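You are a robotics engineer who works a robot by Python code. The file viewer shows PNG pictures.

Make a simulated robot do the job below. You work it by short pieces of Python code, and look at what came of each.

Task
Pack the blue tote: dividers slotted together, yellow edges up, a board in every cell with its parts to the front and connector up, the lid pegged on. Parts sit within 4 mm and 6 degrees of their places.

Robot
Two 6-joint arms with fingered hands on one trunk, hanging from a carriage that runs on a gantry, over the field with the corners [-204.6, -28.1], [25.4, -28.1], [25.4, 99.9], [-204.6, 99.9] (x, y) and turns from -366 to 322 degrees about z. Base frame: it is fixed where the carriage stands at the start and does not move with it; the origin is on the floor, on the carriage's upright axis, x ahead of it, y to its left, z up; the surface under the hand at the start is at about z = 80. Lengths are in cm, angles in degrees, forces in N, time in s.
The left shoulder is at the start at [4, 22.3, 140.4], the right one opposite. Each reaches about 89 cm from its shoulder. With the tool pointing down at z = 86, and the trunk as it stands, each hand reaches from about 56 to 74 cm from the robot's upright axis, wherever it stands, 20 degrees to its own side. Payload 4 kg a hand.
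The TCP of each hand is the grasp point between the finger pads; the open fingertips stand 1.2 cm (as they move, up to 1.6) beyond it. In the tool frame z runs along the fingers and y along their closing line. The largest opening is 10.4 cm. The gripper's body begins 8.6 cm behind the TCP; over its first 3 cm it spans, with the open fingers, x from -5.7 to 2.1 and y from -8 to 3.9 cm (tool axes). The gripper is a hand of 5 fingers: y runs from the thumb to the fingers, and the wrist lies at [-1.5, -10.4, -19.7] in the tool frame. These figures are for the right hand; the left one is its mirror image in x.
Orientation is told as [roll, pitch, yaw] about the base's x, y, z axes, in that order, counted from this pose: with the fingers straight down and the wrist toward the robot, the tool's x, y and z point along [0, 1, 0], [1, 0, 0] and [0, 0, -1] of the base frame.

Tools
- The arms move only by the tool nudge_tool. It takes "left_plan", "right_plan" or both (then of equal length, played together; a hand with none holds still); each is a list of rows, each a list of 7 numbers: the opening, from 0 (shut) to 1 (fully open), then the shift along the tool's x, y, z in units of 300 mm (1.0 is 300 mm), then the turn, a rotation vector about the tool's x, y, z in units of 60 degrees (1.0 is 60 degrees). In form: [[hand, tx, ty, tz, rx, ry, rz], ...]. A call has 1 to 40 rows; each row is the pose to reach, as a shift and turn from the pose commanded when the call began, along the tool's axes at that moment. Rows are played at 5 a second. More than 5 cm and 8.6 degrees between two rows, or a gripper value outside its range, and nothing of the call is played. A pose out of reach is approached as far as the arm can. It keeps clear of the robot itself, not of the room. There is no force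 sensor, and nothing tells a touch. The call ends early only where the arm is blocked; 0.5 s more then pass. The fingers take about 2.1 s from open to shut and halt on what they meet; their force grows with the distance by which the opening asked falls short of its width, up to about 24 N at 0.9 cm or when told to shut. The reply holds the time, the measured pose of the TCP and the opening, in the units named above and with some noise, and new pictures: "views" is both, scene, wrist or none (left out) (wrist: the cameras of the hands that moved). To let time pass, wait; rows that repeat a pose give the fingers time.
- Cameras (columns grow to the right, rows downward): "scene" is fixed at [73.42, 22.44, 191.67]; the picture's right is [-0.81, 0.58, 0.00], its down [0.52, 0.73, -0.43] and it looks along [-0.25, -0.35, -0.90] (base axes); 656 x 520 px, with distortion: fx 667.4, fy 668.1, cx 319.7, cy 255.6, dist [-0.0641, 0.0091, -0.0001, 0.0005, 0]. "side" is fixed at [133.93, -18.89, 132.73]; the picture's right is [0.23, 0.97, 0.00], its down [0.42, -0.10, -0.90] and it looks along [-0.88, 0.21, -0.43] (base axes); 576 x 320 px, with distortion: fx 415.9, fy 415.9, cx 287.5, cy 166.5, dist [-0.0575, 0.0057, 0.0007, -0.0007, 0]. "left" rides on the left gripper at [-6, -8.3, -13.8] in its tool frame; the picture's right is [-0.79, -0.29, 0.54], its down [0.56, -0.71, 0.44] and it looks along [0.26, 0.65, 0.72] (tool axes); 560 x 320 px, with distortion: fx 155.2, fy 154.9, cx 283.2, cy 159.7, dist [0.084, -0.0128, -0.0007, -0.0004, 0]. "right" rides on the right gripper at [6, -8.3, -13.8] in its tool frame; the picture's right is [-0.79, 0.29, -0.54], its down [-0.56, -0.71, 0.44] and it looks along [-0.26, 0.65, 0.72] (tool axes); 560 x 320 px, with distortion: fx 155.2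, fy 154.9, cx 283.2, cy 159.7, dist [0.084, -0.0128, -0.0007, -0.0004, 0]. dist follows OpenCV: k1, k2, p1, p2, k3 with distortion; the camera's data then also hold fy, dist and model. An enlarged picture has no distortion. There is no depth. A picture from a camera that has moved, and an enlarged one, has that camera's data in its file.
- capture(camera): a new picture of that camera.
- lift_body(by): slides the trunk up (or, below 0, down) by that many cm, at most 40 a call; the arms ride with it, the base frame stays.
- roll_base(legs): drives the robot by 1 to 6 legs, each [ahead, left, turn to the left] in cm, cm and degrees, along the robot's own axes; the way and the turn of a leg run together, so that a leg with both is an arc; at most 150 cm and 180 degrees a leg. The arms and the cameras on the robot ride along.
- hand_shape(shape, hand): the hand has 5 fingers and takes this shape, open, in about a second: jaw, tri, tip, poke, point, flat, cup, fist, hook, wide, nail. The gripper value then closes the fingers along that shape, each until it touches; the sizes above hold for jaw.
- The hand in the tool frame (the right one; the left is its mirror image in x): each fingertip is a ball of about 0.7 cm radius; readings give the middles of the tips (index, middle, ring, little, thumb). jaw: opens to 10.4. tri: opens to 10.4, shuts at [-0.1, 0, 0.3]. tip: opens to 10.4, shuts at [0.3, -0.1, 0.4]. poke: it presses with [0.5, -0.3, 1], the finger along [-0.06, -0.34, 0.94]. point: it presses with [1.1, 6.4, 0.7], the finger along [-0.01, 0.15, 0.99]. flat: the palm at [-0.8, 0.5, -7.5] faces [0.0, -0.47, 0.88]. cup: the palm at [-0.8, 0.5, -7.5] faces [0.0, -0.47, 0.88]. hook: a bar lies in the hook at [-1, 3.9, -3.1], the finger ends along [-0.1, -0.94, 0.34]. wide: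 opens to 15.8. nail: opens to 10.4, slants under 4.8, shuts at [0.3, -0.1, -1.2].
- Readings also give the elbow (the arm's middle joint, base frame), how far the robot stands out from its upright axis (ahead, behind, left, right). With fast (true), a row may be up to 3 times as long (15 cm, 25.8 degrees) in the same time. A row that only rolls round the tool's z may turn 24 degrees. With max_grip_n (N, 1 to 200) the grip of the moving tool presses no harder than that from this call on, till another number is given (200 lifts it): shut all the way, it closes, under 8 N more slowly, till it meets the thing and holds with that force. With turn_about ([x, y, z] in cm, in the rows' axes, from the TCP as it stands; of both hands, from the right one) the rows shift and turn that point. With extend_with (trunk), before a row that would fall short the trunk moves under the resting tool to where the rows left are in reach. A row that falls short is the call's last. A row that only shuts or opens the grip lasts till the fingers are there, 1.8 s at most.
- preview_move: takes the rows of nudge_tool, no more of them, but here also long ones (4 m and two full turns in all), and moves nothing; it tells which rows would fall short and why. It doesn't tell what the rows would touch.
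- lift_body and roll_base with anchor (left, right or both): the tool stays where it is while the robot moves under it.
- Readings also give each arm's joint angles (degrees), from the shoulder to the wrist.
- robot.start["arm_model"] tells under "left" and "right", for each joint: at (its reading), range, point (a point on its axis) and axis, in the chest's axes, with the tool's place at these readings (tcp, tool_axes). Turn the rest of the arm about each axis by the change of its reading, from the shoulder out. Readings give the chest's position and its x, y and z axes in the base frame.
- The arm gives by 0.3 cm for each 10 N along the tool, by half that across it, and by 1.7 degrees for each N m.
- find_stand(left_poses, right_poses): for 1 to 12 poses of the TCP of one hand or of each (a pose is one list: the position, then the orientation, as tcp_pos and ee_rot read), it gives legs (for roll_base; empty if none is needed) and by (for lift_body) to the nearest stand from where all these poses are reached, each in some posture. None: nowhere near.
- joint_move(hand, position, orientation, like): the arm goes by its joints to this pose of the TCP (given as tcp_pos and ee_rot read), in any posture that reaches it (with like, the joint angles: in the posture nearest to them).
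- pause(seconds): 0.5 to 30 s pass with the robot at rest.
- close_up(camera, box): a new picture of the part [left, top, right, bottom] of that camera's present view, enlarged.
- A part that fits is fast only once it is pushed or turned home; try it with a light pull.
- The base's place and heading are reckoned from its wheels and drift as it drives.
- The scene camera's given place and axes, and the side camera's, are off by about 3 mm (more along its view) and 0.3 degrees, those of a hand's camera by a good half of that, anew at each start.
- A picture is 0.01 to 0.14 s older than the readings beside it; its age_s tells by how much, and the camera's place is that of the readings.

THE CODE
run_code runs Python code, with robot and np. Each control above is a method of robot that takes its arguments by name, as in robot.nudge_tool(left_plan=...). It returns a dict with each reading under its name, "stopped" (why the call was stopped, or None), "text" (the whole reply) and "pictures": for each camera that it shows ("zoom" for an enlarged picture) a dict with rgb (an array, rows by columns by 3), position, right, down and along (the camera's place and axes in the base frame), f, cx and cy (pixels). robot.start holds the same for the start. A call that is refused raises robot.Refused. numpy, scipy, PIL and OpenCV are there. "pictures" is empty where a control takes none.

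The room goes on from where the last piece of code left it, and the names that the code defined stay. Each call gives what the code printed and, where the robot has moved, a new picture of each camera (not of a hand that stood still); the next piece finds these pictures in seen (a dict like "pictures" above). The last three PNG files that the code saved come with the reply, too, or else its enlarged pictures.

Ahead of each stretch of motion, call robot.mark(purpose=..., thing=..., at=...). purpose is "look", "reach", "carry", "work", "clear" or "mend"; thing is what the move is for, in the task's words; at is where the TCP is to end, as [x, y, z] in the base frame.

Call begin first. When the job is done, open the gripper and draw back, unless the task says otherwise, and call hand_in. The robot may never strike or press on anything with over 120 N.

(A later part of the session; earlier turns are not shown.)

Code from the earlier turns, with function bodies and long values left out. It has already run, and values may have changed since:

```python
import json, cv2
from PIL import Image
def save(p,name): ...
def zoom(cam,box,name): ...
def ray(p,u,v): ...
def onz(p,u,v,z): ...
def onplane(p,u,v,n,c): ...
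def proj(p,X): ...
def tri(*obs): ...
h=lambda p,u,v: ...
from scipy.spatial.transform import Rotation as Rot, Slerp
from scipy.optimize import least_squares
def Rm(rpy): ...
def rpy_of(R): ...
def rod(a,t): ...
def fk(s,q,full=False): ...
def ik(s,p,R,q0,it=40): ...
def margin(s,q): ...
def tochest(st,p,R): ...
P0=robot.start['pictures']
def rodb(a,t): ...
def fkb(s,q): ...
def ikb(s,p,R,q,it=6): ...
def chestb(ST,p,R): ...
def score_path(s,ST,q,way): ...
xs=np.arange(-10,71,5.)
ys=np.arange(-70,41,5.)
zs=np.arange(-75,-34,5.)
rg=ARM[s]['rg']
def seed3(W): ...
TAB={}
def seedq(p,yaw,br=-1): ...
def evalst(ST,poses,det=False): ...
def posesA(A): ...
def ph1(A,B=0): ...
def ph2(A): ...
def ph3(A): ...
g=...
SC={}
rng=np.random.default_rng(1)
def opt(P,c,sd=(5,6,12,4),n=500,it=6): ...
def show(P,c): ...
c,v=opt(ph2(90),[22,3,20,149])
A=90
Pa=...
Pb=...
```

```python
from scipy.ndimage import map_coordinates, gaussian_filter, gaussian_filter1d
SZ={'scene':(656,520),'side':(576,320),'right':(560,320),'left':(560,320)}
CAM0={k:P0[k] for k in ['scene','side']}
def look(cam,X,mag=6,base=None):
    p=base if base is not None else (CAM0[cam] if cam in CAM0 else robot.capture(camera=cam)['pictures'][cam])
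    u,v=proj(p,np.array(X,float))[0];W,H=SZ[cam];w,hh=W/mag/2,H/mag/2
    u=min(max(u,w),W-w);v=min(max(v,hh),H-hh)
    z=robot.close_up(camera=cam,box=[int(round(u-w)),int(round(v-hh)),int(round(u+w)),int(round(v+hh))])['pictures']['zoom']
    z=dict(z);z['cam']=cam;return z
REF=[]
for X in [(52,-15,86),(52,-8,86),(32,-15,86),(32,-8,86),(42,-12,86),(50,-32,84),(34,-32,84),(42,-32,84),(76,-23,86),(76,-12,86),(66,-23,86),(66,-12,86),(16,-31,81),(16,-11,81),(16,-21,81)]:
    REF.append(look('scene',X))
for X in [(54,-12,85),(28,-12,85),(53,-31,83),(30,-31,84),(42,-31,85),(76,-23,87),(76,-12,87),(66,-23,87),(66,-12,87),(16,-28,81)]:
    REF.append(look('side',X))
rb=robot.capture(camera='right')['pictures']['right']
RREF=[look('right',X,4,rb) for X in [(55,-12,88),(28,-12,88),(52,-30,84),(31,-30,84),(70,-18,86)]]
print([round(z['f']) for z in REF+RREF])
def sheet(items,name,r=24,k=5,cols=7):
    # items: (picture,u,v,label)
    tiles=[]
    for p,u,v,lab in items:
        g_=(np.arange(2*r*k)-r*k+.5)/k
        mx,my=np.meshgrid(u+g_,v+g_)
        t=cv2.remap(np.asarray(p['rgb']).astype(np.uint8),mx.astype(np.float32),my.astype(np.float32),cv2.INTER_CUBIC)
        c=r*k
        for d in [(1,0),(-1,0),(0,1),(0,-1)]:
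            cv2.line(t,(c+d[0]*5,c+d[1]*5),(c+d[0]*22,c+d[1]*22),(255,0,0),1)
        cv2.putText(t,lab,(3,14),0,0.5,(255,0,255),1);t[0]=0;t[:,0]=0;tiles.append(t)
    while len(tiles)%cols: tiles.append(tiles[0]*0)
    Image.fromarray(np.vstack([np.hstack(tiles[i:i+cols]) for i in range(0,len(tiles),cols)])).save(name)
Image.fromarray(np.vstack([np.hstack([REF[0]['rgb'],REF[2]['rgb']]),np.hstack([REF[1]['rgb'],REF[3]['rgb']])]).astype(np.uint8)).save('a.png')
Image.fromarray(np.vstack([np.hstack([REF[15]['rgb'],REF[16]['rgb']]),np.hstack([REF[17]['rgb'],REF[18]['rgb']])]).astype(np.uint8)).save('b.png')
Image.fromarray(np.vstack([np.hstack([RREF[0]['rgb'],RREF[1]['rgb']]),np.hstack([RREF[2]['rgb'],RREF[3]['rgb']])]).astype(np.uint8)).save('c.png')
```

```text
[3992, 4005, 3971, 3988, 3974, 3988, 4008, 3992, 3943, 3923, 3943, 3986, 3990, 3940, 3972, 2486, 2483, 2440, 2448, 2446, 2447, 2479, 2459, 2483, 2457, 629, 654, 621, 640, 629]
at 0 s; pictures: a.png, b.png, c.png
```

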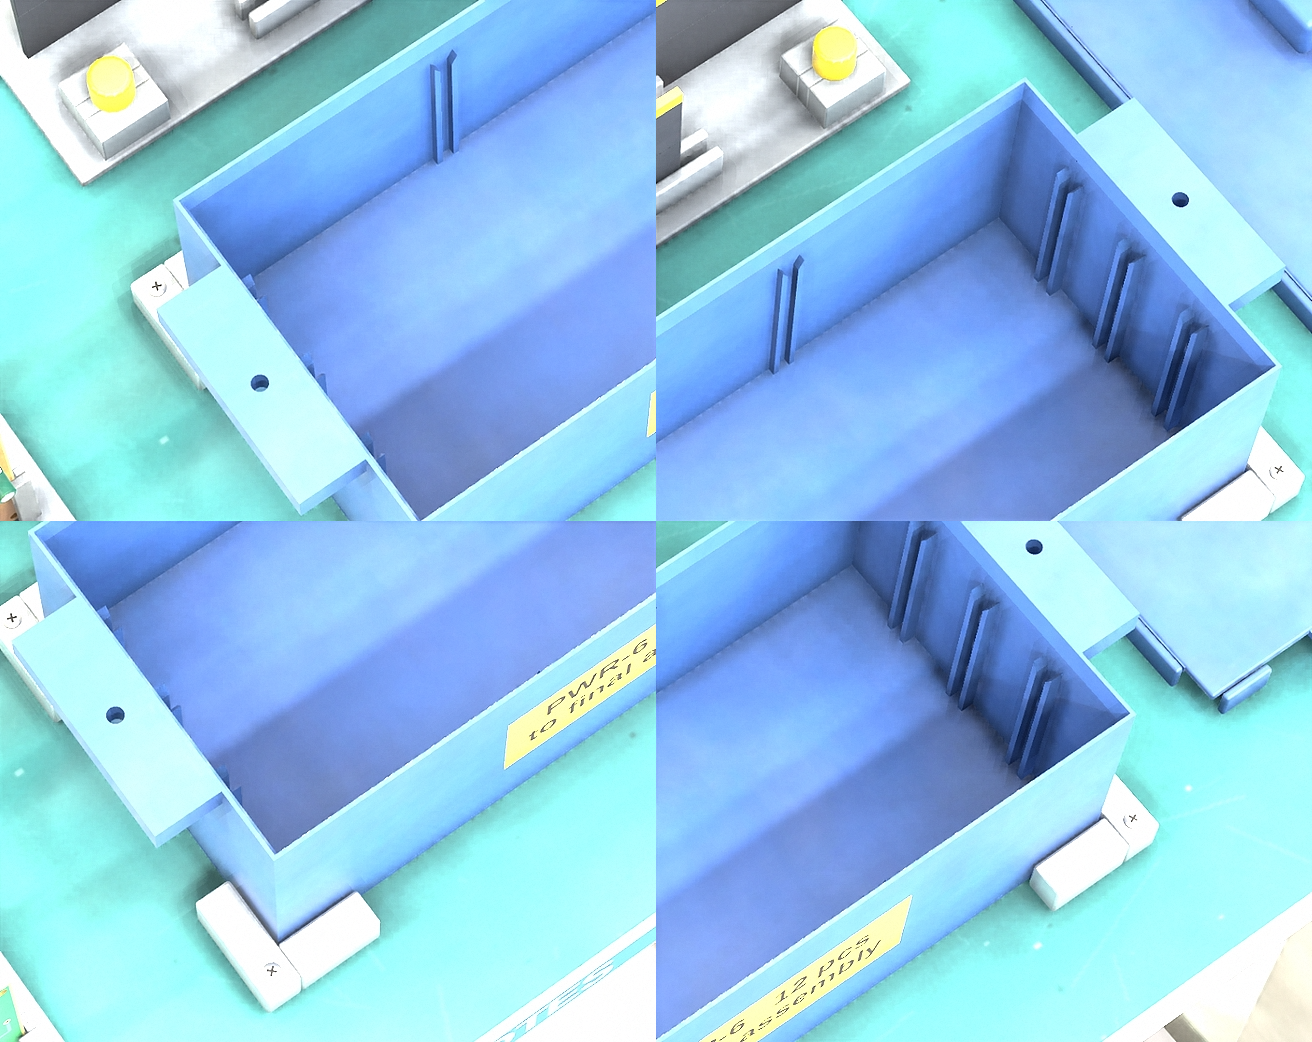

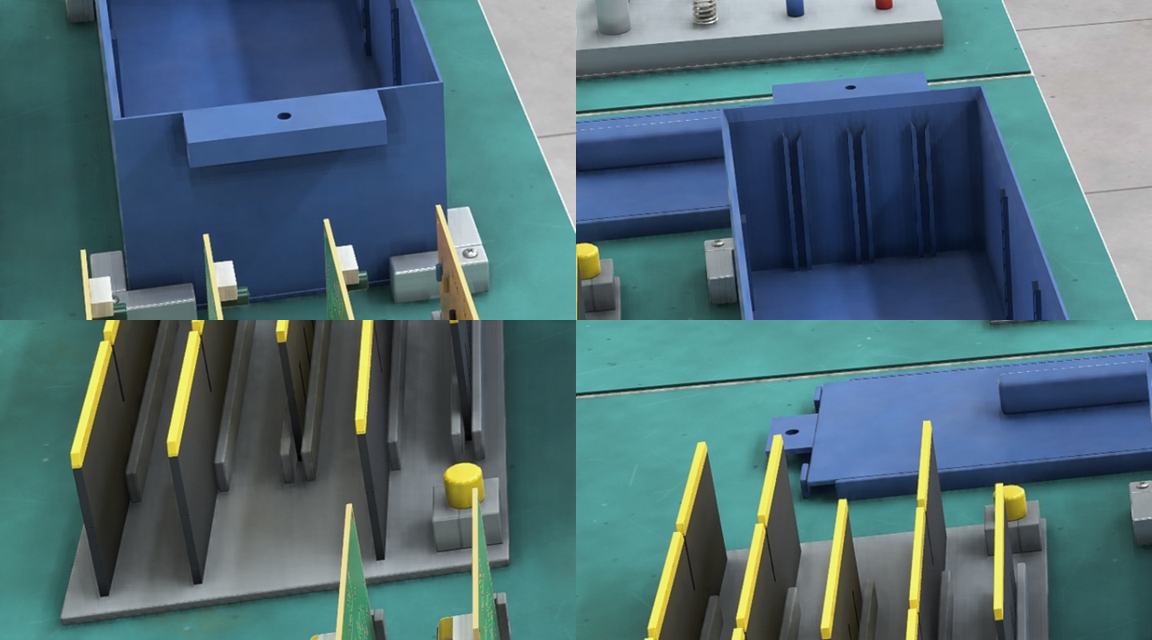

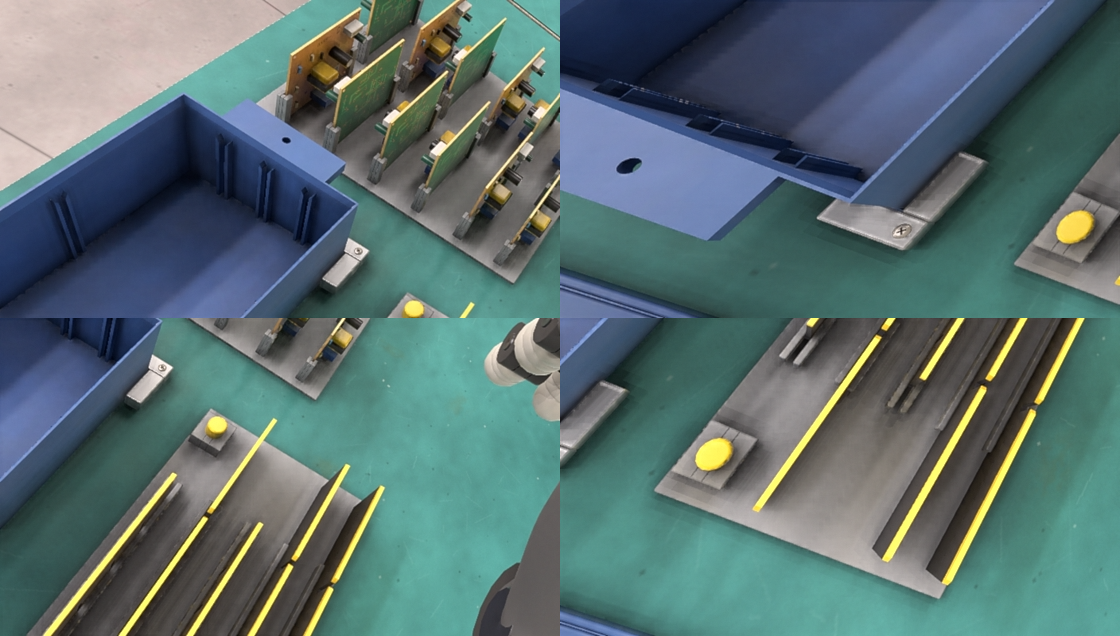

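```python
OBS=[]
def ob(p,d):
    for k,(u,v) in d.items(): OBS.append([p,k,float(u),float(v)])
ob(REF[0],{'c+-':(174,202),'h+':(260,383.5),'f+-':(157,313),'f++':(299,502),'s+-':(157,286),'pl++':(81,183)})
ob(REF[2],{'c--':(369,78),'c-+':(624,367),'h-':(524.5,199.5),'f--':(480,98),'f-+':(628,262),'s-+':(623,470),'pl-+':(254,78)})
ob(REF[1],{'c++':(274,337),'s++':(272,450)})
ob(REF[15],{'c+-':(113,121),'c++':(443,82),'h+':(284,116),'f+-':(187,141),'f++':(385,117),'s++':(471,253)})
ob(REF[16],{'c--':(145,109),'c-+':(404,87),'h-':(274.5,87),'f--':(198,85),'f-+':(350,73),'s--':(143,243)})
ob(REF[17],{'pl++':(508,241),'pl+-':(61,297)})
ob(REF[18],{'pl-+':(470,197),'lh0':(216.5,112)})
ob(RREF[0],{'c++':(184,94),'c+-':(357,204),'h+':(286,140),'f++':(246,100),'f+-':(344,163),'s+-':(358,250)})
ob(RREF[1],{'h-':(69,165.5),'c--':(294,205),'f--':(150,239),'s--':(342,230),'pl-+':(454,265)})
ob(RREF[3],{'pl-+':(94,172),'pl--':(382,280)})
sheet([(p,u,v,'%d %s'%(i,k)) for i,(p,k,u,v) in enumerate(OBS)][:24],'a.png',r=12,k=8,cols=6)
sheet([(p,u,v,'%d %s'%(i,k)) for i,(p,k,u,v) in enumerate(OBS)][24:],'b.png',r=12,k=8,cols=6)
```

```text
at 0 s; pictures: a.png, b.png
```

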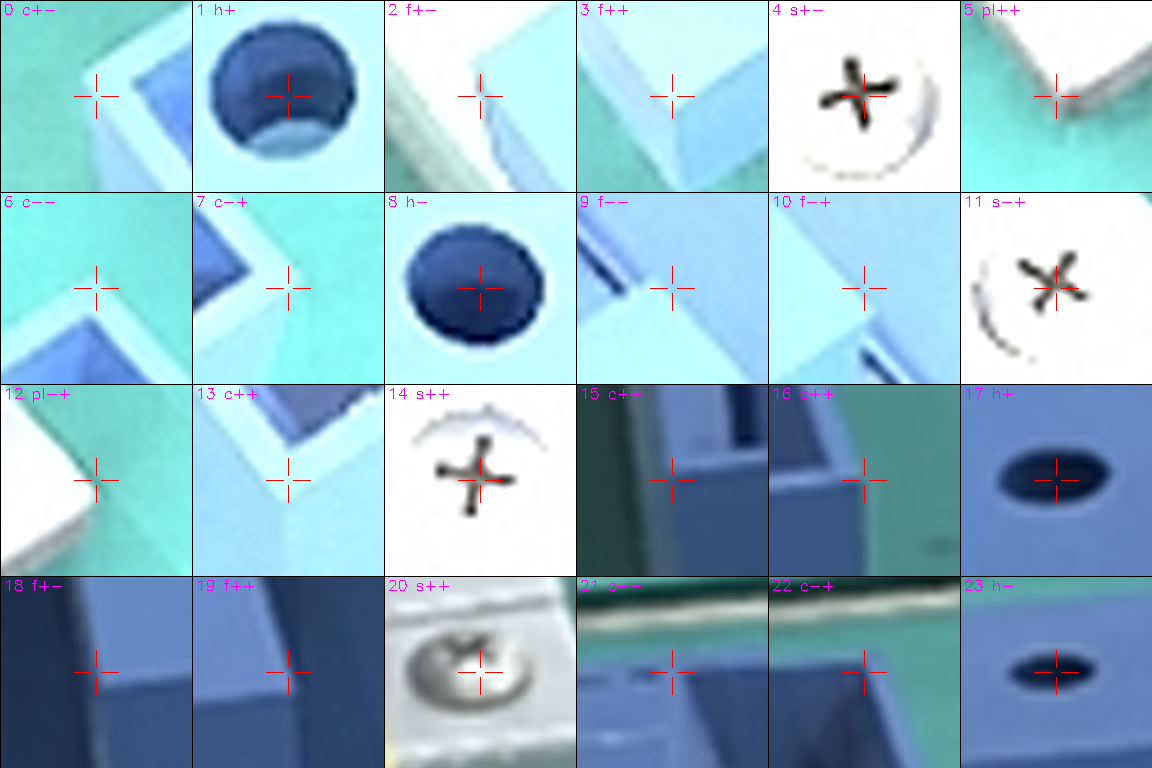

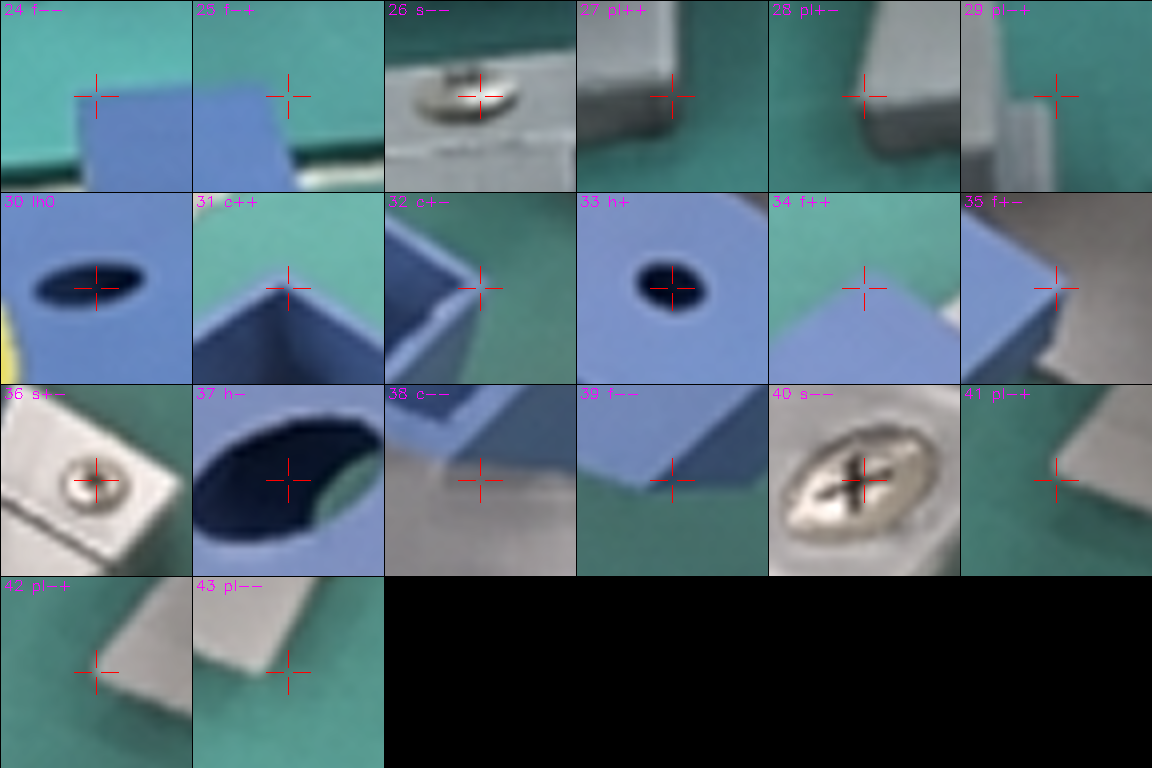

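```python
dd=[(-14,-21),(-5,-7),(-6,-30),(2,22),(-6,-4),(8,12),(-3,-13),(15,-12),(-5,-2),(-10,-20),(15,25),(-2,-7),(2,12),(-2,23),(-4,-4),(-7,-6),(2,1),(-2,-4),(1,16),(8,20),(-13,-27),None,(16,-24),(-3,0),(-19,-1),(-25,-14),(-17,-19),(6,2),(-6,11),(-6,5),(-7,-3),(-5,-16),(8,-2),(-1,-1),(4,-21),(14,-6),(-1,0),(0,0),(-32,-20),(-27,11),(-12,4),(-6,-12),(-4,4),(-26,3)]
OB=[[p,k,u+(d[0]+.5)/8,v+(d[1]+.5)/8] for (p,k,u,v),d in zip(OBS,dd) if d is not None]
def best(pics,X,m=14):
    b=None
    for p in pics:
        u,v=proj(p,np.array(X,float))[0];H,W=p['rgb'].shape[:2];d=min(u,v,W-u,H-v)
        if d>m and (b is None or d>b[0]): b=(d,p,u,v)
    return b
LM={}
for i,(y,hl) in enumerate([(-37.75,12.95),(-34.58,12.95),(-31.36,5.57),(-28.18,12.95),(-24.98,5.57)]):
    LM['d%d+'%i]=(41.59+hl,y,86.04);LM['d%d-'%i]=(41.59-hl,y,86.04)
for nm,x,y in [('n0',76.5,-27.72),('n2',76.5,-19.9),('n5',76.5,-7.7),('f0',66.5,-27.92),('f2',66.5,-19.7),('f5',66.5,-7.9)]:
    LM[nm+'+']=(x+3.88,y,87.6);LM[nm+'-']=(x-3.88,y,87.63)
IT=[]
for pics in (REF[:15],REF[15:],RREF):
    for k,X in LM.items():
        b=best(pics,X)
        if b and not (pics is RREF and k[0]!='d'): IT.append([b[1],k,b[2],b[3]])
print(len(IT))
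L_=[(p,u,v,'%d %s'%(i,k)) for i,(p,k,u,v) in enumerate(IT)]
sheet(L_[:24],'a.png',r=12,k=8,cols=6);sheet(L_[24:48],'b.png',r=12,k=8,cols=6);sheet(L_[48:],'c.png',r=12,k=8,cols=6)
```

```text
54
at 0 s; pictures: a.png, b.png, c.png
```

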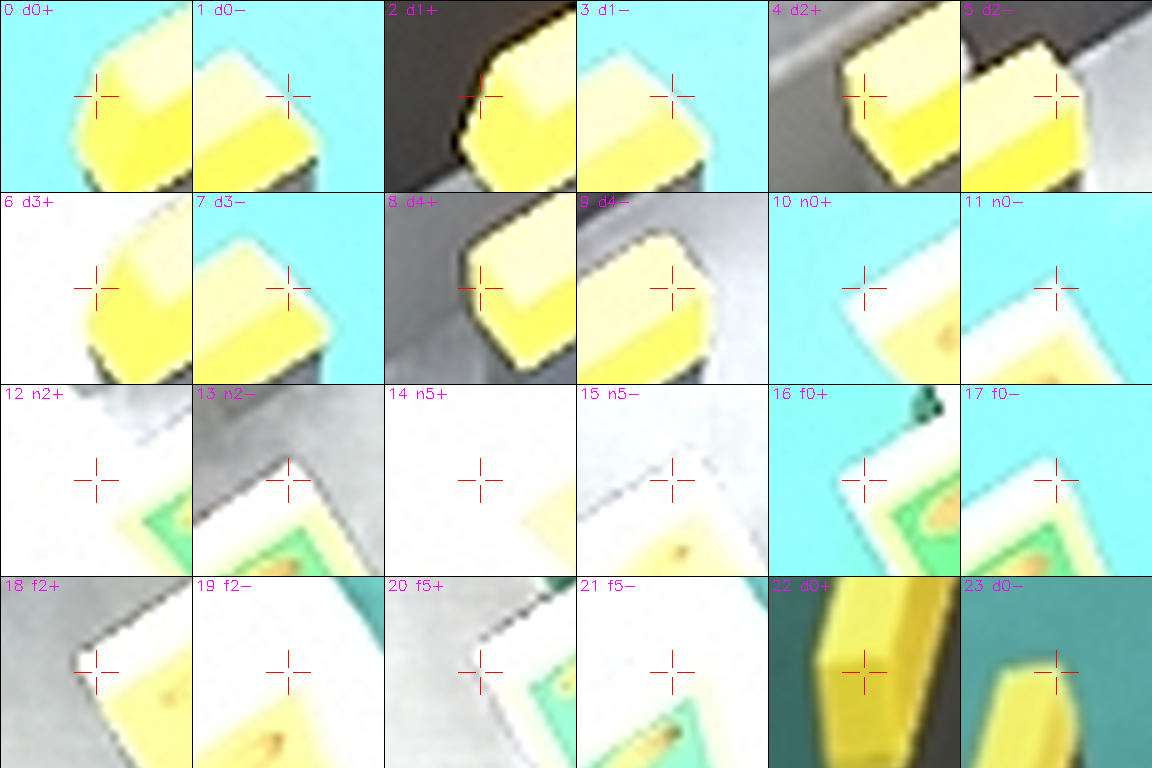

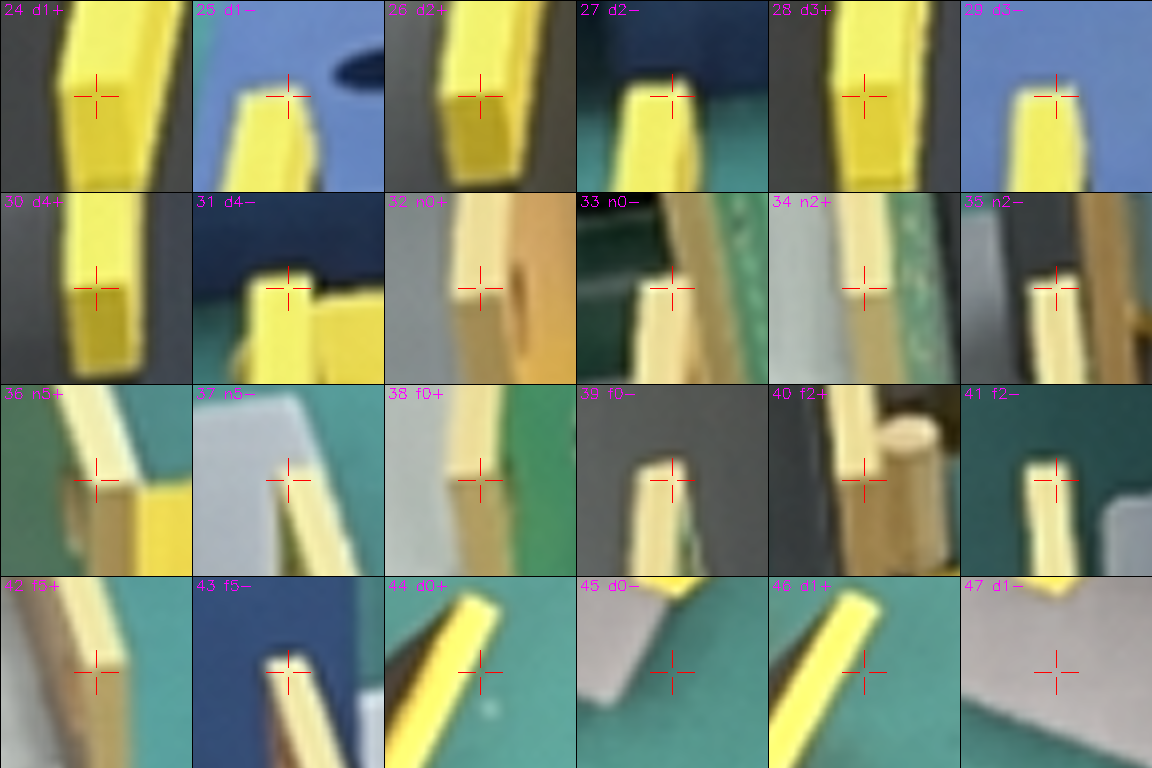

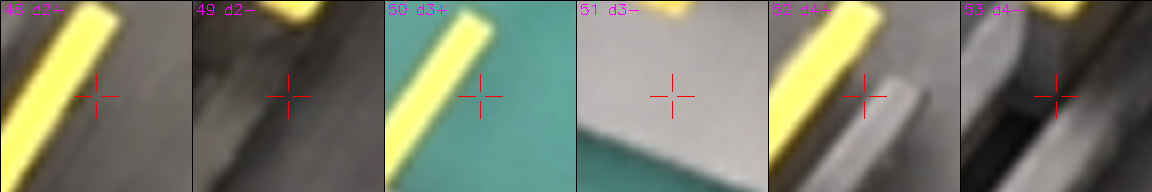

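```python
dd=[(32,-8),(-33,-18),(41,-8),(-27,-16),(-3,-4),(4,-26),(46,-7),(-23,-23),(11,-6),(13,-28),(-9,32),(10,2),None,(14,-7),None,(36,-12),(-18,11),(6,-10),(-10,3),None,(1,-6),None,(-12,-12),(-26,-6),(-3,-10),(-18,-6),(-8,-2),(-16,-11),(4,-9),(-11,-6),(1,-1),(-6,-13),(-3,9),(-7,-11),(4,6),(-3,-9),(20,6),(10,-13),(-8,-4),(-11,-17),(-6,-4),(-9,-16),(11,-8),(-2,-13),(3,-70),None,(2,-74),None,(9,-86),None,(-1,-77)]
OB2=OB+[[p,k,u+(d[0]+.5)/8,v+(d[1]+.5)/8] for (p,k,u,v),d in zip(IT,dd) if d is not None]
def corr(p,c):
    # c: 3 shift + 3 rotation (deg) in the camera's own axes
    Rc=np.array([p['right'],p['down'],p['along']]).T
    u_,_,v_=np.linalg.svd(Rc);Rc=u_@v_
    q=dict(p);q['position']=np.array(p['position'])+Rc@c[:3];Rn=Rc@Rot.from_rotvec(np.radians(c[3:])).as_matrix()
    q['right'],q['down'],q['along']=Rn.T;return q
cnt={}
for p,k,u,v in OB2: cnt.setdefault(k,[]).append((p,u,v))
keys=[k for k in cnt if len({o[0]['cam'] for o in cnt[k]})>1]
X0={k:tri(*cnt[k])[0] for k in keys}
cams=['scene','side','right']
def unpack(x): return {c:x[6*i:6*i+6] for i,c in enumerate(cams)},{k:x[18+3*i:21+3*i] for i,k in enumerate(keys)}
def resid(x,det=False):
    C,X=unpack(x);r=[];dl=[]
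    for p,k,u,v in OB2:
        if k in X:
            e=proj(corr(p,C[p['cam']]),X[k])[0]-[u,v];r+=list(e/(1.2 if k[:2]=='pl' else 0.35 if k[0]=='h' else .6));dl.append((p['cam'],k,e))
    if det: return dl
    for c in cams: r+=list(C[c]/(np.array([.3,.3,.5,.3,.3,.3])*(0.6 if c=='right' else 1)*0.8))
    for grp in (['c++','c+-','c-+','c--','h+','h-','f++','f+-','f-+','f--'],[k for k in keys if k[0]=='d'],[k for k in keys if k[0]=='n' or k[:2] in('f0','f2','f5')]):
        z=np.array([X[k][2] for k in grp if k in X]);r+=list((z-z.mean())/0.015)
    r+=list(((X['c++']+X['c--'])-(X['c+-']+X['c-+']))[:2]/0.01)+list(((X['c++']+X['c--'])-(X['h+']+X['h-']))[:2]/0.01)
    r.append((X['c++']-X['c-+'])@(X['c++']-X['c+-'])/26/0.01)
    return np.array(r)
sol=least_squares(resid,np.r_[np.zeros(18),np.concatenate([X0[k] for k in keys])],loss='soft_l1')
CC,XW=unpack(sol.x)
print(CC)
for k in keys: print(k,XW[k].round(3))
print([(c,k,e.round(1).tolist()) for c,k,e in resid(sol.x,True) if np.abs(e).max()>1])
```

```text
{'scene': array([-0.1 ,  0.07, -0.17, -0.08, -0.09,  0.23]), 'side': array([ 0.06, -0.43,  0.04, -0.08,  0.07, -0.08]), 'right': array([-0.02,  0.07,  0.19, -0.06,  0.  , -0.11])}
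c+- [ 55.44 -18.09  88.62]
h+ [ 56.53 -12.16  88.63]
f+- [ 57.63 -15.62  88.62]
f++ [57.63 -8.64 88.62]
s+- [ 56.15 -18.77  81.74]
pl++ [ 55.95 -23.32  80.41]
c-- [ 28.55 -18.15  88.62]
c-+ [28.52 -6.29 88.63]
h- [ 27.43 -12.22  88.62]
f-- [ 26.33 -15.71  88.62]
f-+ [26.32 -8.73 88.62]
pl-+ [ 28.08 -23.4   80.52]
c++ [55.41 -6.23 88.62]
s++ [56.12 -5.53 81.73]
s-- [ 27.85 -18.83  81.72]
d0+ [ 54.84 -37.45  86.55]
d0- [ 29.24 -37.51  86.55]
d1+ [ 54.83 -34.28  86.55]
d1- [ 29.24 -34.33  86.55]
d2+ [ 47.62 -31.1   86.55]
d2- [ 36.47 -31.12  86.55]
d3+ [ 54.83 -27.89  86.54]
d3- [ 29.23 -27.96  86.55]
d4+ [ 47.6  -24.72  86.55]
d4- [ 36.46 -24.74  86.55]
n0+ [ 80.79 -27.44  88.27]
n0- [ 72.97 -27.47  88.27]
n2- [ 72.96 -19.7   88.27]
n5- [72.93 -7.54 88.27]
f0+ [ 70.83 -27.67  88.27]
f0- [ 63.   -27.68  88.27]
f2+ [ 70.82 -19.51  88.27]
f5+ [70.81 -7.76 88.28]
[('side', 'f++', [1.0, 0.1])]
at 0 s; pictures: none, as the robot has not moved
```

```python
TC=(XW['h+']+XW['h-'])/2
ang=np.mean([np.arctan2(*(XW[a]-XW[b])[[1,0]]) for a,b in [('h+','h-'),('c++','c-+'),('c+-','c--'),('d0+','d0-'),('d1+','d1-'),('d3+','d3-')]])
print(TC,np.degrees(ang))
RW=rod([0,0,1],-ang)
def toW(X): return RW@(np.array(X)-TC)+TC
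def fix(p):
    q=corr(p,CC[p['cam']]);q['position']=toW(q['position'])
    for a in('right','down','along'): q[a]=RW@q[a]
    return q
XW={k:toW(v) for k,v in XW.items()}
for k in keys: print(k,XW[k].round(3),(XW[k]-TC).round(3))
FREF=[fix(p) for p in REF]
def up(p,name,box,k=4,lines=(),pts=()):
    l,t,r,b=box
    im=cv2.resize(np.asarray(p['rgb']).astype(np.uint8)[t:b,l:r],None,fx=k,fy=k,interpolation=cv2.INTER_CUBIC)
    f=lambda X:tuple(np.round(((proj(p,np.array(X,float))[0]-[l,t]+.5)*k-.5)*16).astype(int).tolist())
    for A_,B_ in lines: cv2.line(im,f(A_),f(B_),(255,0,0),1,cv2.LINE_AA,4)
    for X in pts: cv2.circle(im,f(X),40,(255,0,0),1,cv2.LINE_AA,4)
    if name: Image.fromarray(im).save(name)
    return im
im=up(FREF[16],None,(130,70,430,290),4);Image.fromarray(np.clip(im*1.7,0,255).astype(np.uint8)).save('a.png')
up(FREF[2],'b.png',(330,60,640,450),3)
up(FREF[4],'c.png',(0,0,656,400),2)
```

```text
[ 41.98 -12.19  88.63] 0.12918753946613315
c+- [ 55.43 -18.12  88.62] [13.45 -5.93 -0.  ]
h+ [ 56.53 -12.19  88.63] [14.55 -0.    0.01]
f+- [ 57.62 -15.66  88.62] [15.64 -3.47 -0.  ]
f++ [57.64 -8.67 88.62] [15.66  3.52 -0.  ]
s+- [ 56.14 -18.8   81.74] [14.16 -6.61 -6.89]
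pl++ [ 55.92 -23.35  80.41] [ 13.94 -11.17  -8.21]
c-- [ 28.53 -18.12  88.62] [-13.45  -5.93  -0.  ]
c-+ [28.53 -6.26 88.63] [-13.45   5.93   0.  ]
h- [ 27.43 -12.19  88.62] [-14.55   0.    -0.01]
f-- [ 26.32 -15.68  88.62] [-15.66  -3.49  -0.  ]
f-+ [26.32 -8.7  88.62] [-15.66   3.49  -0.01]
pl-+ [ 28.05 -23.37  80.52] [-13.93 -11.18  -8.11]
c++ [55.43 -6.26 88.62] [13.45  5.93 -0.01]
s++ [56.14 -5.57 81.73] [14.15  6.62 -6.89]
s-- [ 27.83 -18.8   81.72] [-14.15  -6.61  -6.91]
d0+ [ 54.78 -37.48  86.55] [ 12.8  -25.3   -2.08]
d0- [ 29.19 -37.48  86.55] [-12.79 -25.29  -2.08]
d1+ [ 54.78 -34.3   86.55] [ 12.8  -22.12  -2.08]
d1- [ 29.19 -34.3   86.55] [-12.79 -22.11  -2.08]
d2+ [ 47.58 -31.11  86.55] [  5.6  -18.93  -2.08]
d2- [ 36.42 -31.11  86.55] [ -5.56 -18.92  -2.08]
d3+ [ 54.8  -27.91  86.54] [ 12.82 -15.73  -2.08]
d3- [ 29.2  -27.93  86.55] [-12.79 -15.74  -2.07]
d4+ [ 47.58 -24.73  86.55] [  5.59 -12.54  -2.08]
d4- [ 36.43 -24.73  86.55] [ -5.55 -12.54  -2.07]
n0+ [ 80.76 -27.53  88.27] [ 38.78 -15.34  -0.35]
n0- [ 72.93 -27.54  88.27] [ 30.95 -15.35  -0.35]
n2- [ 72.95 -19.77  88.27] [30.97 -7.59 -0.36]
n5- [72.94 -7.61 88.27] [30.96  4.58 -0.36]
f0+ [ 70.8  -27.73  88.27] [ 28.82 -15.54  -0.35]
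f0- [ 62.97 -27.73  88.27] [ 20.99 -15.54  -0.36]
f2+ [ 70.8  -19.57  88.27] [28.82 -7.39 -0.36]
f5+ [70.82 -7.82 88.28] [28.84  4.36 -0.35]
at 0 s; pictures: a.png, b.png, c.png
```

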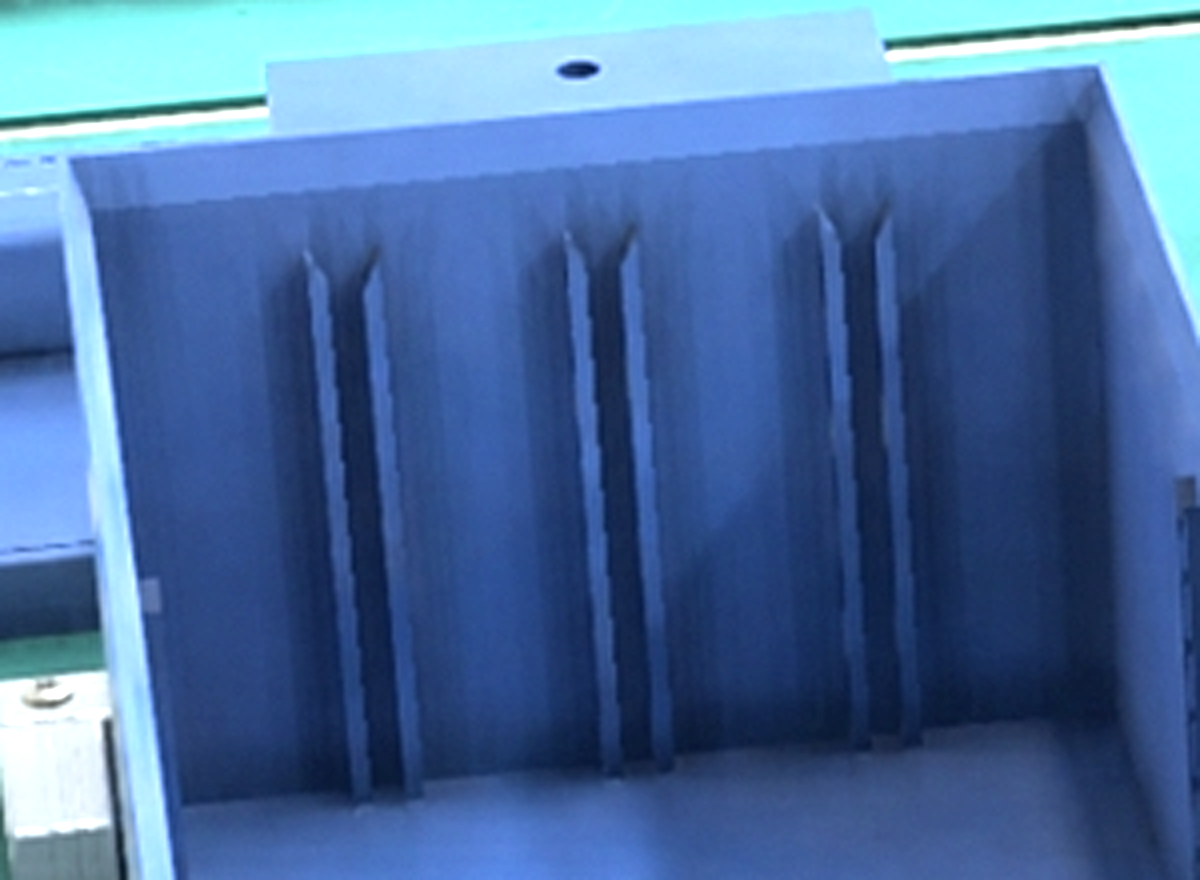

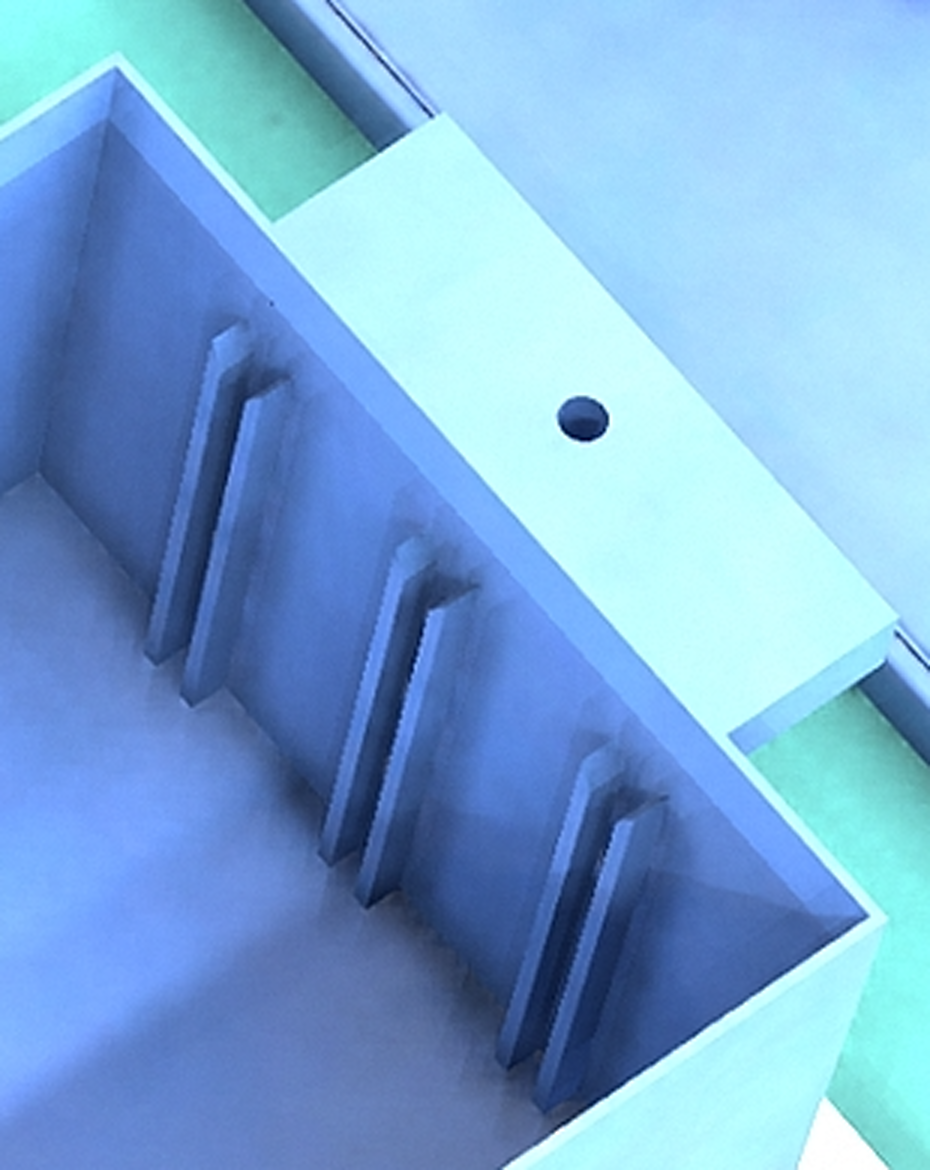

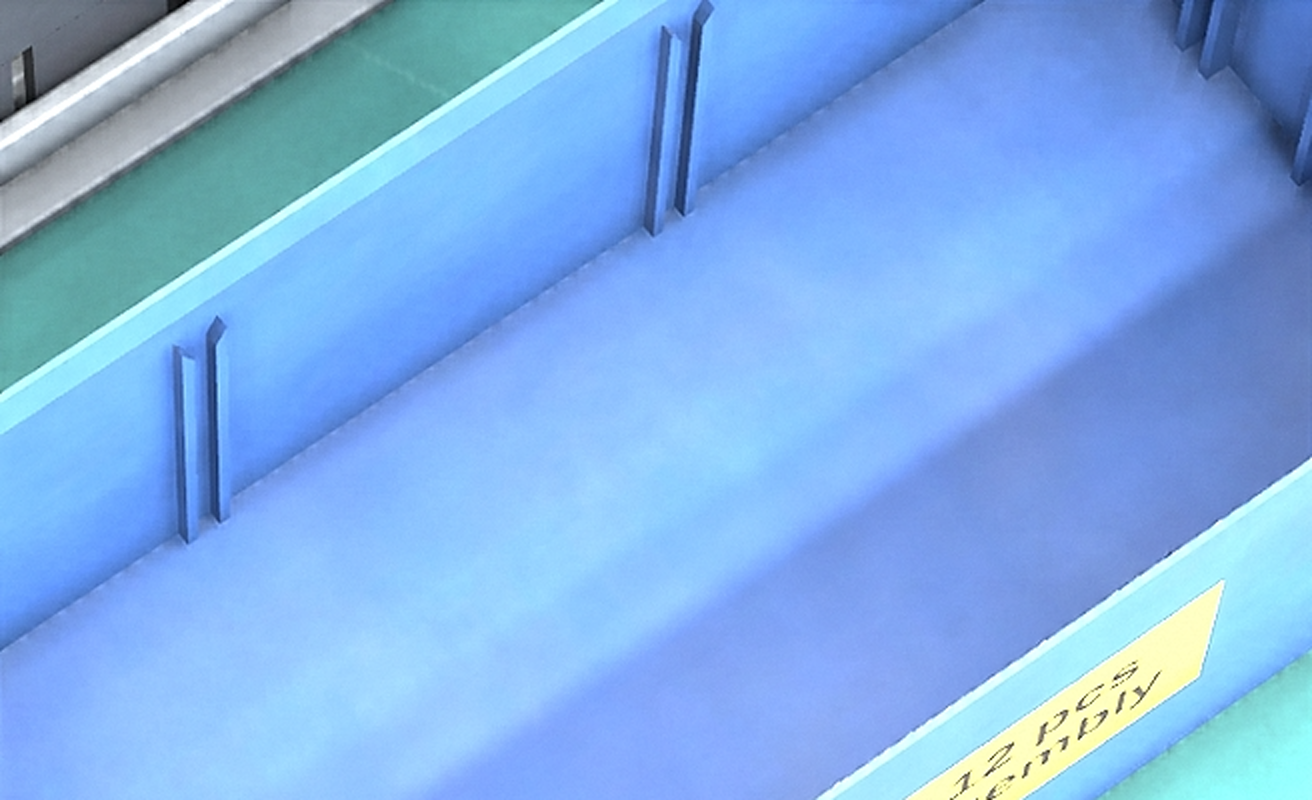

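```python
def px(p,box,k): return lambda u,v:(p,box[0]+(u+.5)/k-.5,box[1]+(v+.5)/k-.5)
a=px(FREF[16],(130,70),4);b=px(FREF[2],(330,60),3);c=px(FREF[4],(0,0),2)
pr=lambda n,t:print(n,(t[0]-TC).round(2),t[1])
pr('chamfer low corner',tri(a(93,212),b(108,118)))
pr('chamfer top corner',tri(a(70,158),b(116,66)))
pr('floor corner',tri(a(181,805),b(38,472)))
for n,(ua,va),(ub,vb) in [('r0a',(353,805),(146,655)),('r0b',(370,803),(157,665)),('r1a',(405,799),(181,696)),('r1b',(422,797),(192,707)),('r2a',(604,777),(319,855)),('r2b',(621,775),(331,867)),('r3a',(656,772),(357,897)),('r3b',(673,770),(368,909)),('r4a',(854,749),(497,1058)),('r4b',(871,747),(508,1069)),('r5a',(904,745),(536,1102)),('r5b',(921,743),(547,1113))]:
    pr(n,tri(a(ua,va),b(ub,vb)))
pr('rib top',tri(a(305,253),b(212,338)));pr('rib knee',tri(a(328,283),b(219,368)))
zf=tri(a(370,803),b(157,665))[0][2]
for u,v in [(188,545),(197,539),(220,523),(229,517),(653,237),(662,231),(685,217),(694,211)]: print((onz(*c(u,v),zf)-TC).round(2))
up(FREF[5],'a.png',(0,0,656,520),2,lines=[((TC[0]+12.95,-27.92+.15,z),(TC[0]-12.95,-27.92+.15,z)) for z in (86.55,80.5)]+[((TC[0]+dx,-27.77,86.55),(TC[0]+dx,-27.77,80.5)) for dx in (12.95,4.4)]+[((TC[0]+dx,-24.58,86.55),(TC[0]+dx,-24.58,80.5)) for dx in (5.57,2.87,0)])
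```

```text
chamfer low corner [-13.14  -5.59  -0.6 ] [0.021, 0.021]
chamfer top corner [-13.31  -5.78   0.  ] [0.017, 0.017]
floor corner [-13.    -5.38  -7.99] [0.166, 0.166]
r0a [-12.72  -3.28  -8.18] [0.021, 0.021]
r0b [-12.73  -3.1   -8.17] [0.003, 0.003]
r1a [-12.71  -2.69  -8.16] [0.02, 0.02]
r1b [-12.71  -2.5   -8.16] [0.007, 0.007]
r2a [-12.71  -0.39  -8.15] [0.02, 0.02]
r2b [-12.72  -0.2   -8.15] [0.012, 0.012]
r3a [-12.73   0.21  -8.17] [0.02, 0.02]
r3b [-12.72   0.4   -8.16] [0.01, 0.01]
r4a [-12.71   2.51  -8.13] [0.013, 0.013]
r4b [-12.71   2.69  -8.12] [0.004, 0.004]
r5a [-12.74   3.11  -8.17] [0.026, 0.026]
r5b [-12.74   3.29  -8.15] [0.008, 0.008]
rib top [-12.66  -3.28  -1.16] [0.02, 0.02]
rib knee [-12.66  -3.08  -1.53] [0.008, 0.008]
[ 4.84 -5.37 -8.17]
[ 4.67 -5.37 -8.17]
[ 4.23 -5.38 -8.17]
[ 4.06 -5.39 -8.17]
[-4.04 -5.38 -8.17]
[-4.22 -5.38 -8.17]
[-4.65 -5.36 -8.17]
[-4.83 -5.36 -8.17]
at 0 s; pictures: a.png
```

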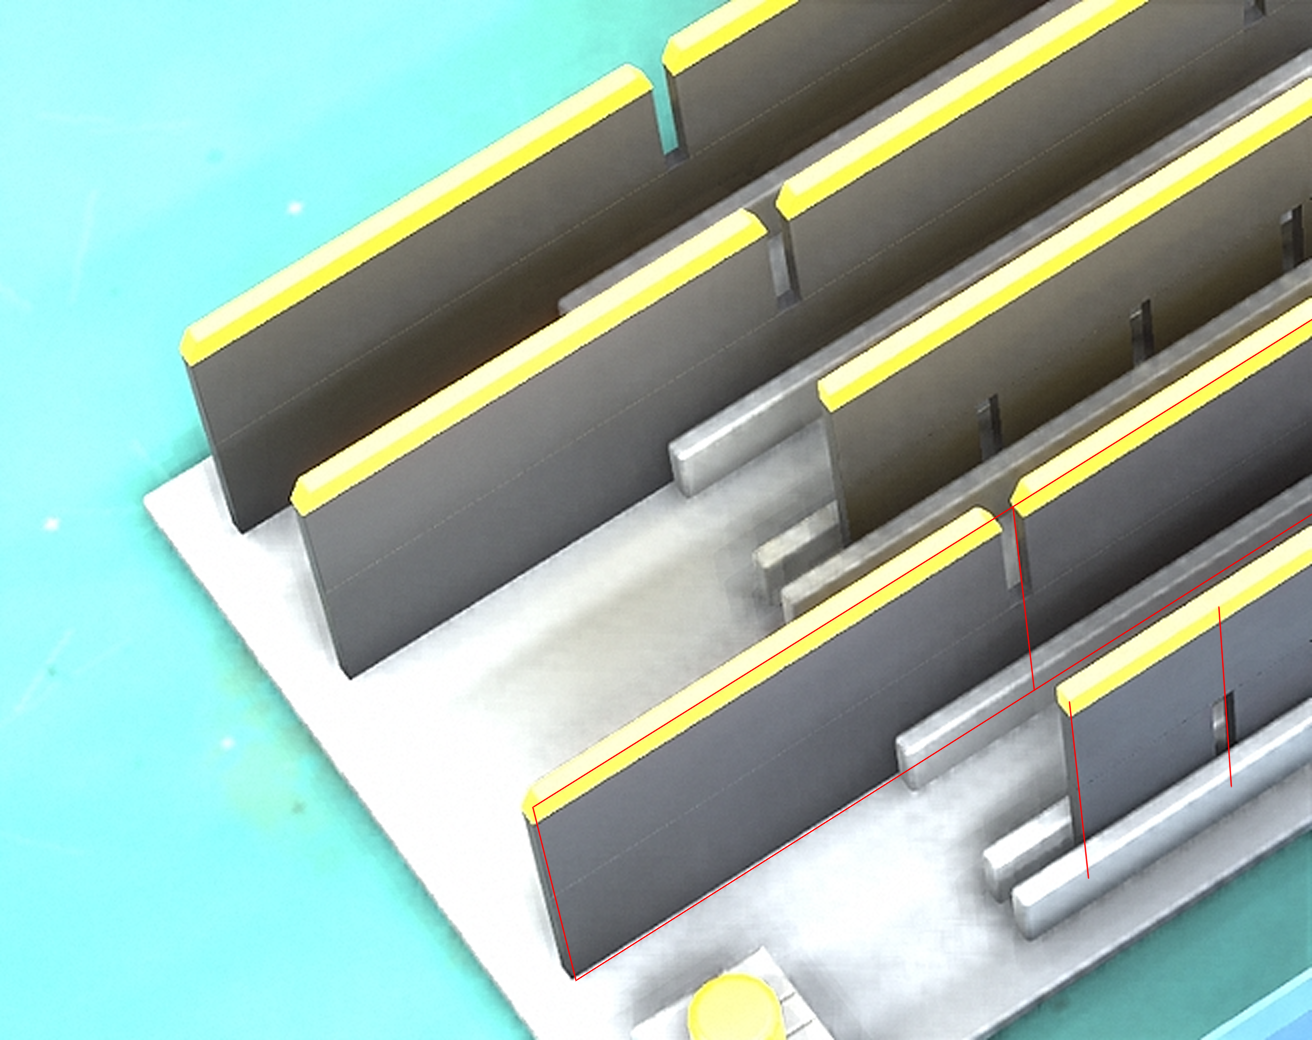

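```python
A=90
P1=[[42,-37.5,85.7,90],[42,-37.5,95,90],[42,-37.5,100,90],[42,-24.7,95,90],[42,-15.1,95,90],[42,-9.3,95,90],[42,-9.3,85.5,90],[37.5,-12.2,95,0],[37.5,-12.2,86,0],[46.4,-12.2,95,0],[46.4,-12.2,86,0],[37.5,-20,95,45]]
Pa=[w for z in (87.5,96.8) for w in [[33.1,-17.2,z,A],[33.1,-8.5,z,A],[42,-8.5,z,A],[66.9,-19.6,z,A],[66.9,-11.6,z,A],[66.9,-27.7,z,-A],[66.9,-7.8,z,-A]]]+[[50,-15,97,0]]
c,v=opt(P1+Pa,[11.4,8,14,150],sd=(3,3,6,3));print(c,v);show(P1+Pa,c)
```

```text
[ 15.34   8.47  11.12 152.67] 9.808641215110478
[42, -37.5, 85.7, 90] [44.] [[ -18.   44.   64.   93.  -68. -120.]]
[42, -37.5, 95, 90] [27.] [[ -39.   64.   88.  112.  -54. -110.]]
[42, -37.5, 100, 90] [11.] [[ -55.   85.   94.  141.  -40. -122.]]
[42, -24.7, 95, 90] [28.] [[-38.  50. 109.  83. -55. -84.]]
[42, -15.1, 95, 90] [28.] [[-32.  29. 116.  61. -69. -76.]]
[42, -9.3, 95, 90] [26.] [[-28.  15. 118.  49. -78. -76.]]
[42, -9.3, 85.5, 90] [33.] [[-22.  10.  97.  48. -70. -90.]]
[37.5, -12.2, 95, 0] [12.] [[-50. -11. 118. -14. -31.  10.]]
[37.5, -12.2, 86, 0] [12.] [[-42.  -7.  94. -29. -17.  30.]]
[46.4, -12.2, 95, 0] [17.] [[-36.  -6. 114. -13. -42.  12.]]
[46.4, -12.2, 86, 0] [19.] [[-30.  -4.  92. -19. -26.  22.]]
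[37.5, -20, 95, 45] [12.] [[-54.  31. 120.  41. -30. -32.]]
[33.1, -17.2, 87.5, 90] [26.] [[-40.  24. 106.  62. -59. -92.]]
[33.1, -8.5, 87.5, 90] [30.] [[-36.   7. 109.  45. -68. -91.]]
[42, -8.5, 87.5, 90] [32.] [[-23.   9. 102.  47. -73. -87.]]
[66.9, -19.6, 87.5, 90] [13.] [[  29.   20.   33.   58.  -75. -111.]]
[66.9, -11.6, 87.5, 90] [28.] [[  23.   13.   48.   51.  -75. -100.]]
[66.9, -27.7, 87.5, -90] [23.] [[ 18.   7.  43. -31. -70. 112.]]
[66.9, -7.8, 87.5, -90] [11.] [[ 26. -11.  31. -47. -76. 127.]]
[33.1, -17.2, 96.8, 90] [15.] [[-51.  39. 126.  63. -54. -75.]]
[33.1, -8.5, 96.8, 90] [15.] [[-43.  11. 129.  44. -75. -79.]]
[42, -8.5, 96.8, 90] [22.] [[-28.  14. 122.  47. -81. -74.]]
[66.9, -19.6, 96.8, 90] [28.] [[ 15.  26.  72.  62. -87. -88.]]
[66.9, -11.6, 96.8, 90] [27.] [[ 15.  17.  77.  53. -88. -82.]]
[66.9, -27.7, 96.8, -90] [26.] [[ 12.   9.  70. -28. -89. 101.]]
[66.9, -7.8, 96.8, -90] [10.] [[ 18. -13.  60. -48. -92. 111.]]
[50, -15, 97, 0] [25.] [[-32.   2. 116.  -8. -48.  16.]]
at 0 s; pictures: none, as the robot has not moved
```

```python
robot.mark(purpose='reach',thing='long divider',at=[42,-37.5,85.7])
def brief(r,keys=('stopped','time','right_tcp_pos','right_ee_rot','right_finger_gap','right_fingertips','right_joint angles','robot x, y, heading','chest position')):
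    print({k:r.get(k) for k in keys})
r=robot.hand_shape(shape='tri',hand='right');print(r['text'])
r=robot.lift_body(by=11.0);brief(r)
leg=rod([0,0,1],np.radians(-6))@np.array([14,8,0.])
r=robot.roll_base(legs=[[float(leg[0]),float(leg[1]),12]]);print(r['text']);LAST=r
```

```text
time: 0.9
left_tcp_pos: [59.32, 42.41, 100.32]
left_ee_rot: [0.0, 0.0, 0.0]
left_finger_gap: 10.39
left_shape: jaw
left_fingertips: [[-1.04, 5.82, 0.32], [1.0, 5.86, 0.4], [3.17, 5.89, 0.01], [5.5, 5.56, -1.89], [-0.02, -5.9, 0.2]]
left_joint angles: [22.6, 23.2, 0.0, 86.9, 23.6, -72.7, -1.3]
left_elbow: [18.93, 35.89, 112.42]
right_tcp_pos: [39.29, -33.95, 115.49]
right_ee_rot: [0.0, -0.1, 0.0]
right_finger_gap: 10.38
right_shape: tri
right_fingertips: [[1.1, 5.8, 0.15], [-0.95, 5.9, 0.4], [-2.57, -0.7, -5.04], [-4.17, -1.15, -5.51], [0.04, -5.97, 0.21]]
right_joint angles: [-8.2, 96.4, 0.0, 129.5, -119.2, 53.3, -127.9]
right_elbow: [7.6, -56.46, 143.68]
trunk travel left (down, up): [-57.7, 22.3]
robot x, y, heading: [0.09, -0.08, 0.0]
stands out: [66.8, 9.4, 48.7, 63.8]
chest position: [-0.04, -0.09, 140.37]
chest axes: [[1.0, 0.0, 0.0], [0.0, 1.0, 0.0], [0.0, 0.0, 1.0]]
{'stopped': None, 'time': 2.8, 'right_tcp_pos': [39.21, -33.93, 126.48], 'right_ee_rot': [0.0, -0.1, 0.0], 'right_finger_gap': 10.38, 'right_fingertips': [[1.1, 5.8, 0.15], [-0.95, 5.9, 0.4], [-2.61, -0.69, -5.42], [-4.25, -0.99, -6.05], [-0.04, -6.03, 0.26]], 'right_joint angles': [-7.7, 95.7, 0.0, 129.5, -119.0, 54.0, -128.6], 'robot x, y, heading': [0.09, -0.08, 0.0], 'chest position': [0.04, 0.09, 151.39]}
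time: 4.4
left_tcp_pos: [63.49, 61.78, 111.36]
left_ee_rot: [-0.1, 0.1, 11.9]
left_finger_gap: 10.39
left_shape: jaw
left_fingertips: [[-1.04, 5.82, 0.32], [1.0, 5.86, 0.4], [3.17, 5.89, 0.01], [5.5, 5.56, -1.89], [-0.02, -5.9, 0.2]]
left_joint angles: [22.6, 23.3, 0.0, 87.1, 23.6, -72.9, -1.2]
left_elbow: [25.09, 47.07, 123.3]
right_tcp_pos: [59.49, -17.0, 126.28]
right_ee_rot: [0.0, 0.0, 11.8]
right_finger_gap: 10.38
right_shape: tri
right_fingertips: [[1.1, 5.8, 0.15], [-0.95, 5.9, 0.4], [-2.61, -0.69, -5.42], [-4.25, -0.99, -6.05], [-0.04, -6.03, 0.26]]
right_joint angles: [-8.2, 96.8, 0.0, 129.5, -119.0, 53.2, -127.9]
right_elbow: [33.17, -45.47, 155.02]
trunk travel left (down, up): [-68.6, 11.4]
robot x, y, heading: [13.81, 8.13, 12.0]
stands out: [66.8, 9.4, 48.8, 63.8]
chest position: [14.18, 8.21, 151.3]
chest axes: [[0.9788, 0.2047, 0.0001], [-0.2047, 0.9788, 0.0001], [0.0, -0.0001, 1.0]]
at 4 s; pictures: scene, right, left, side
```

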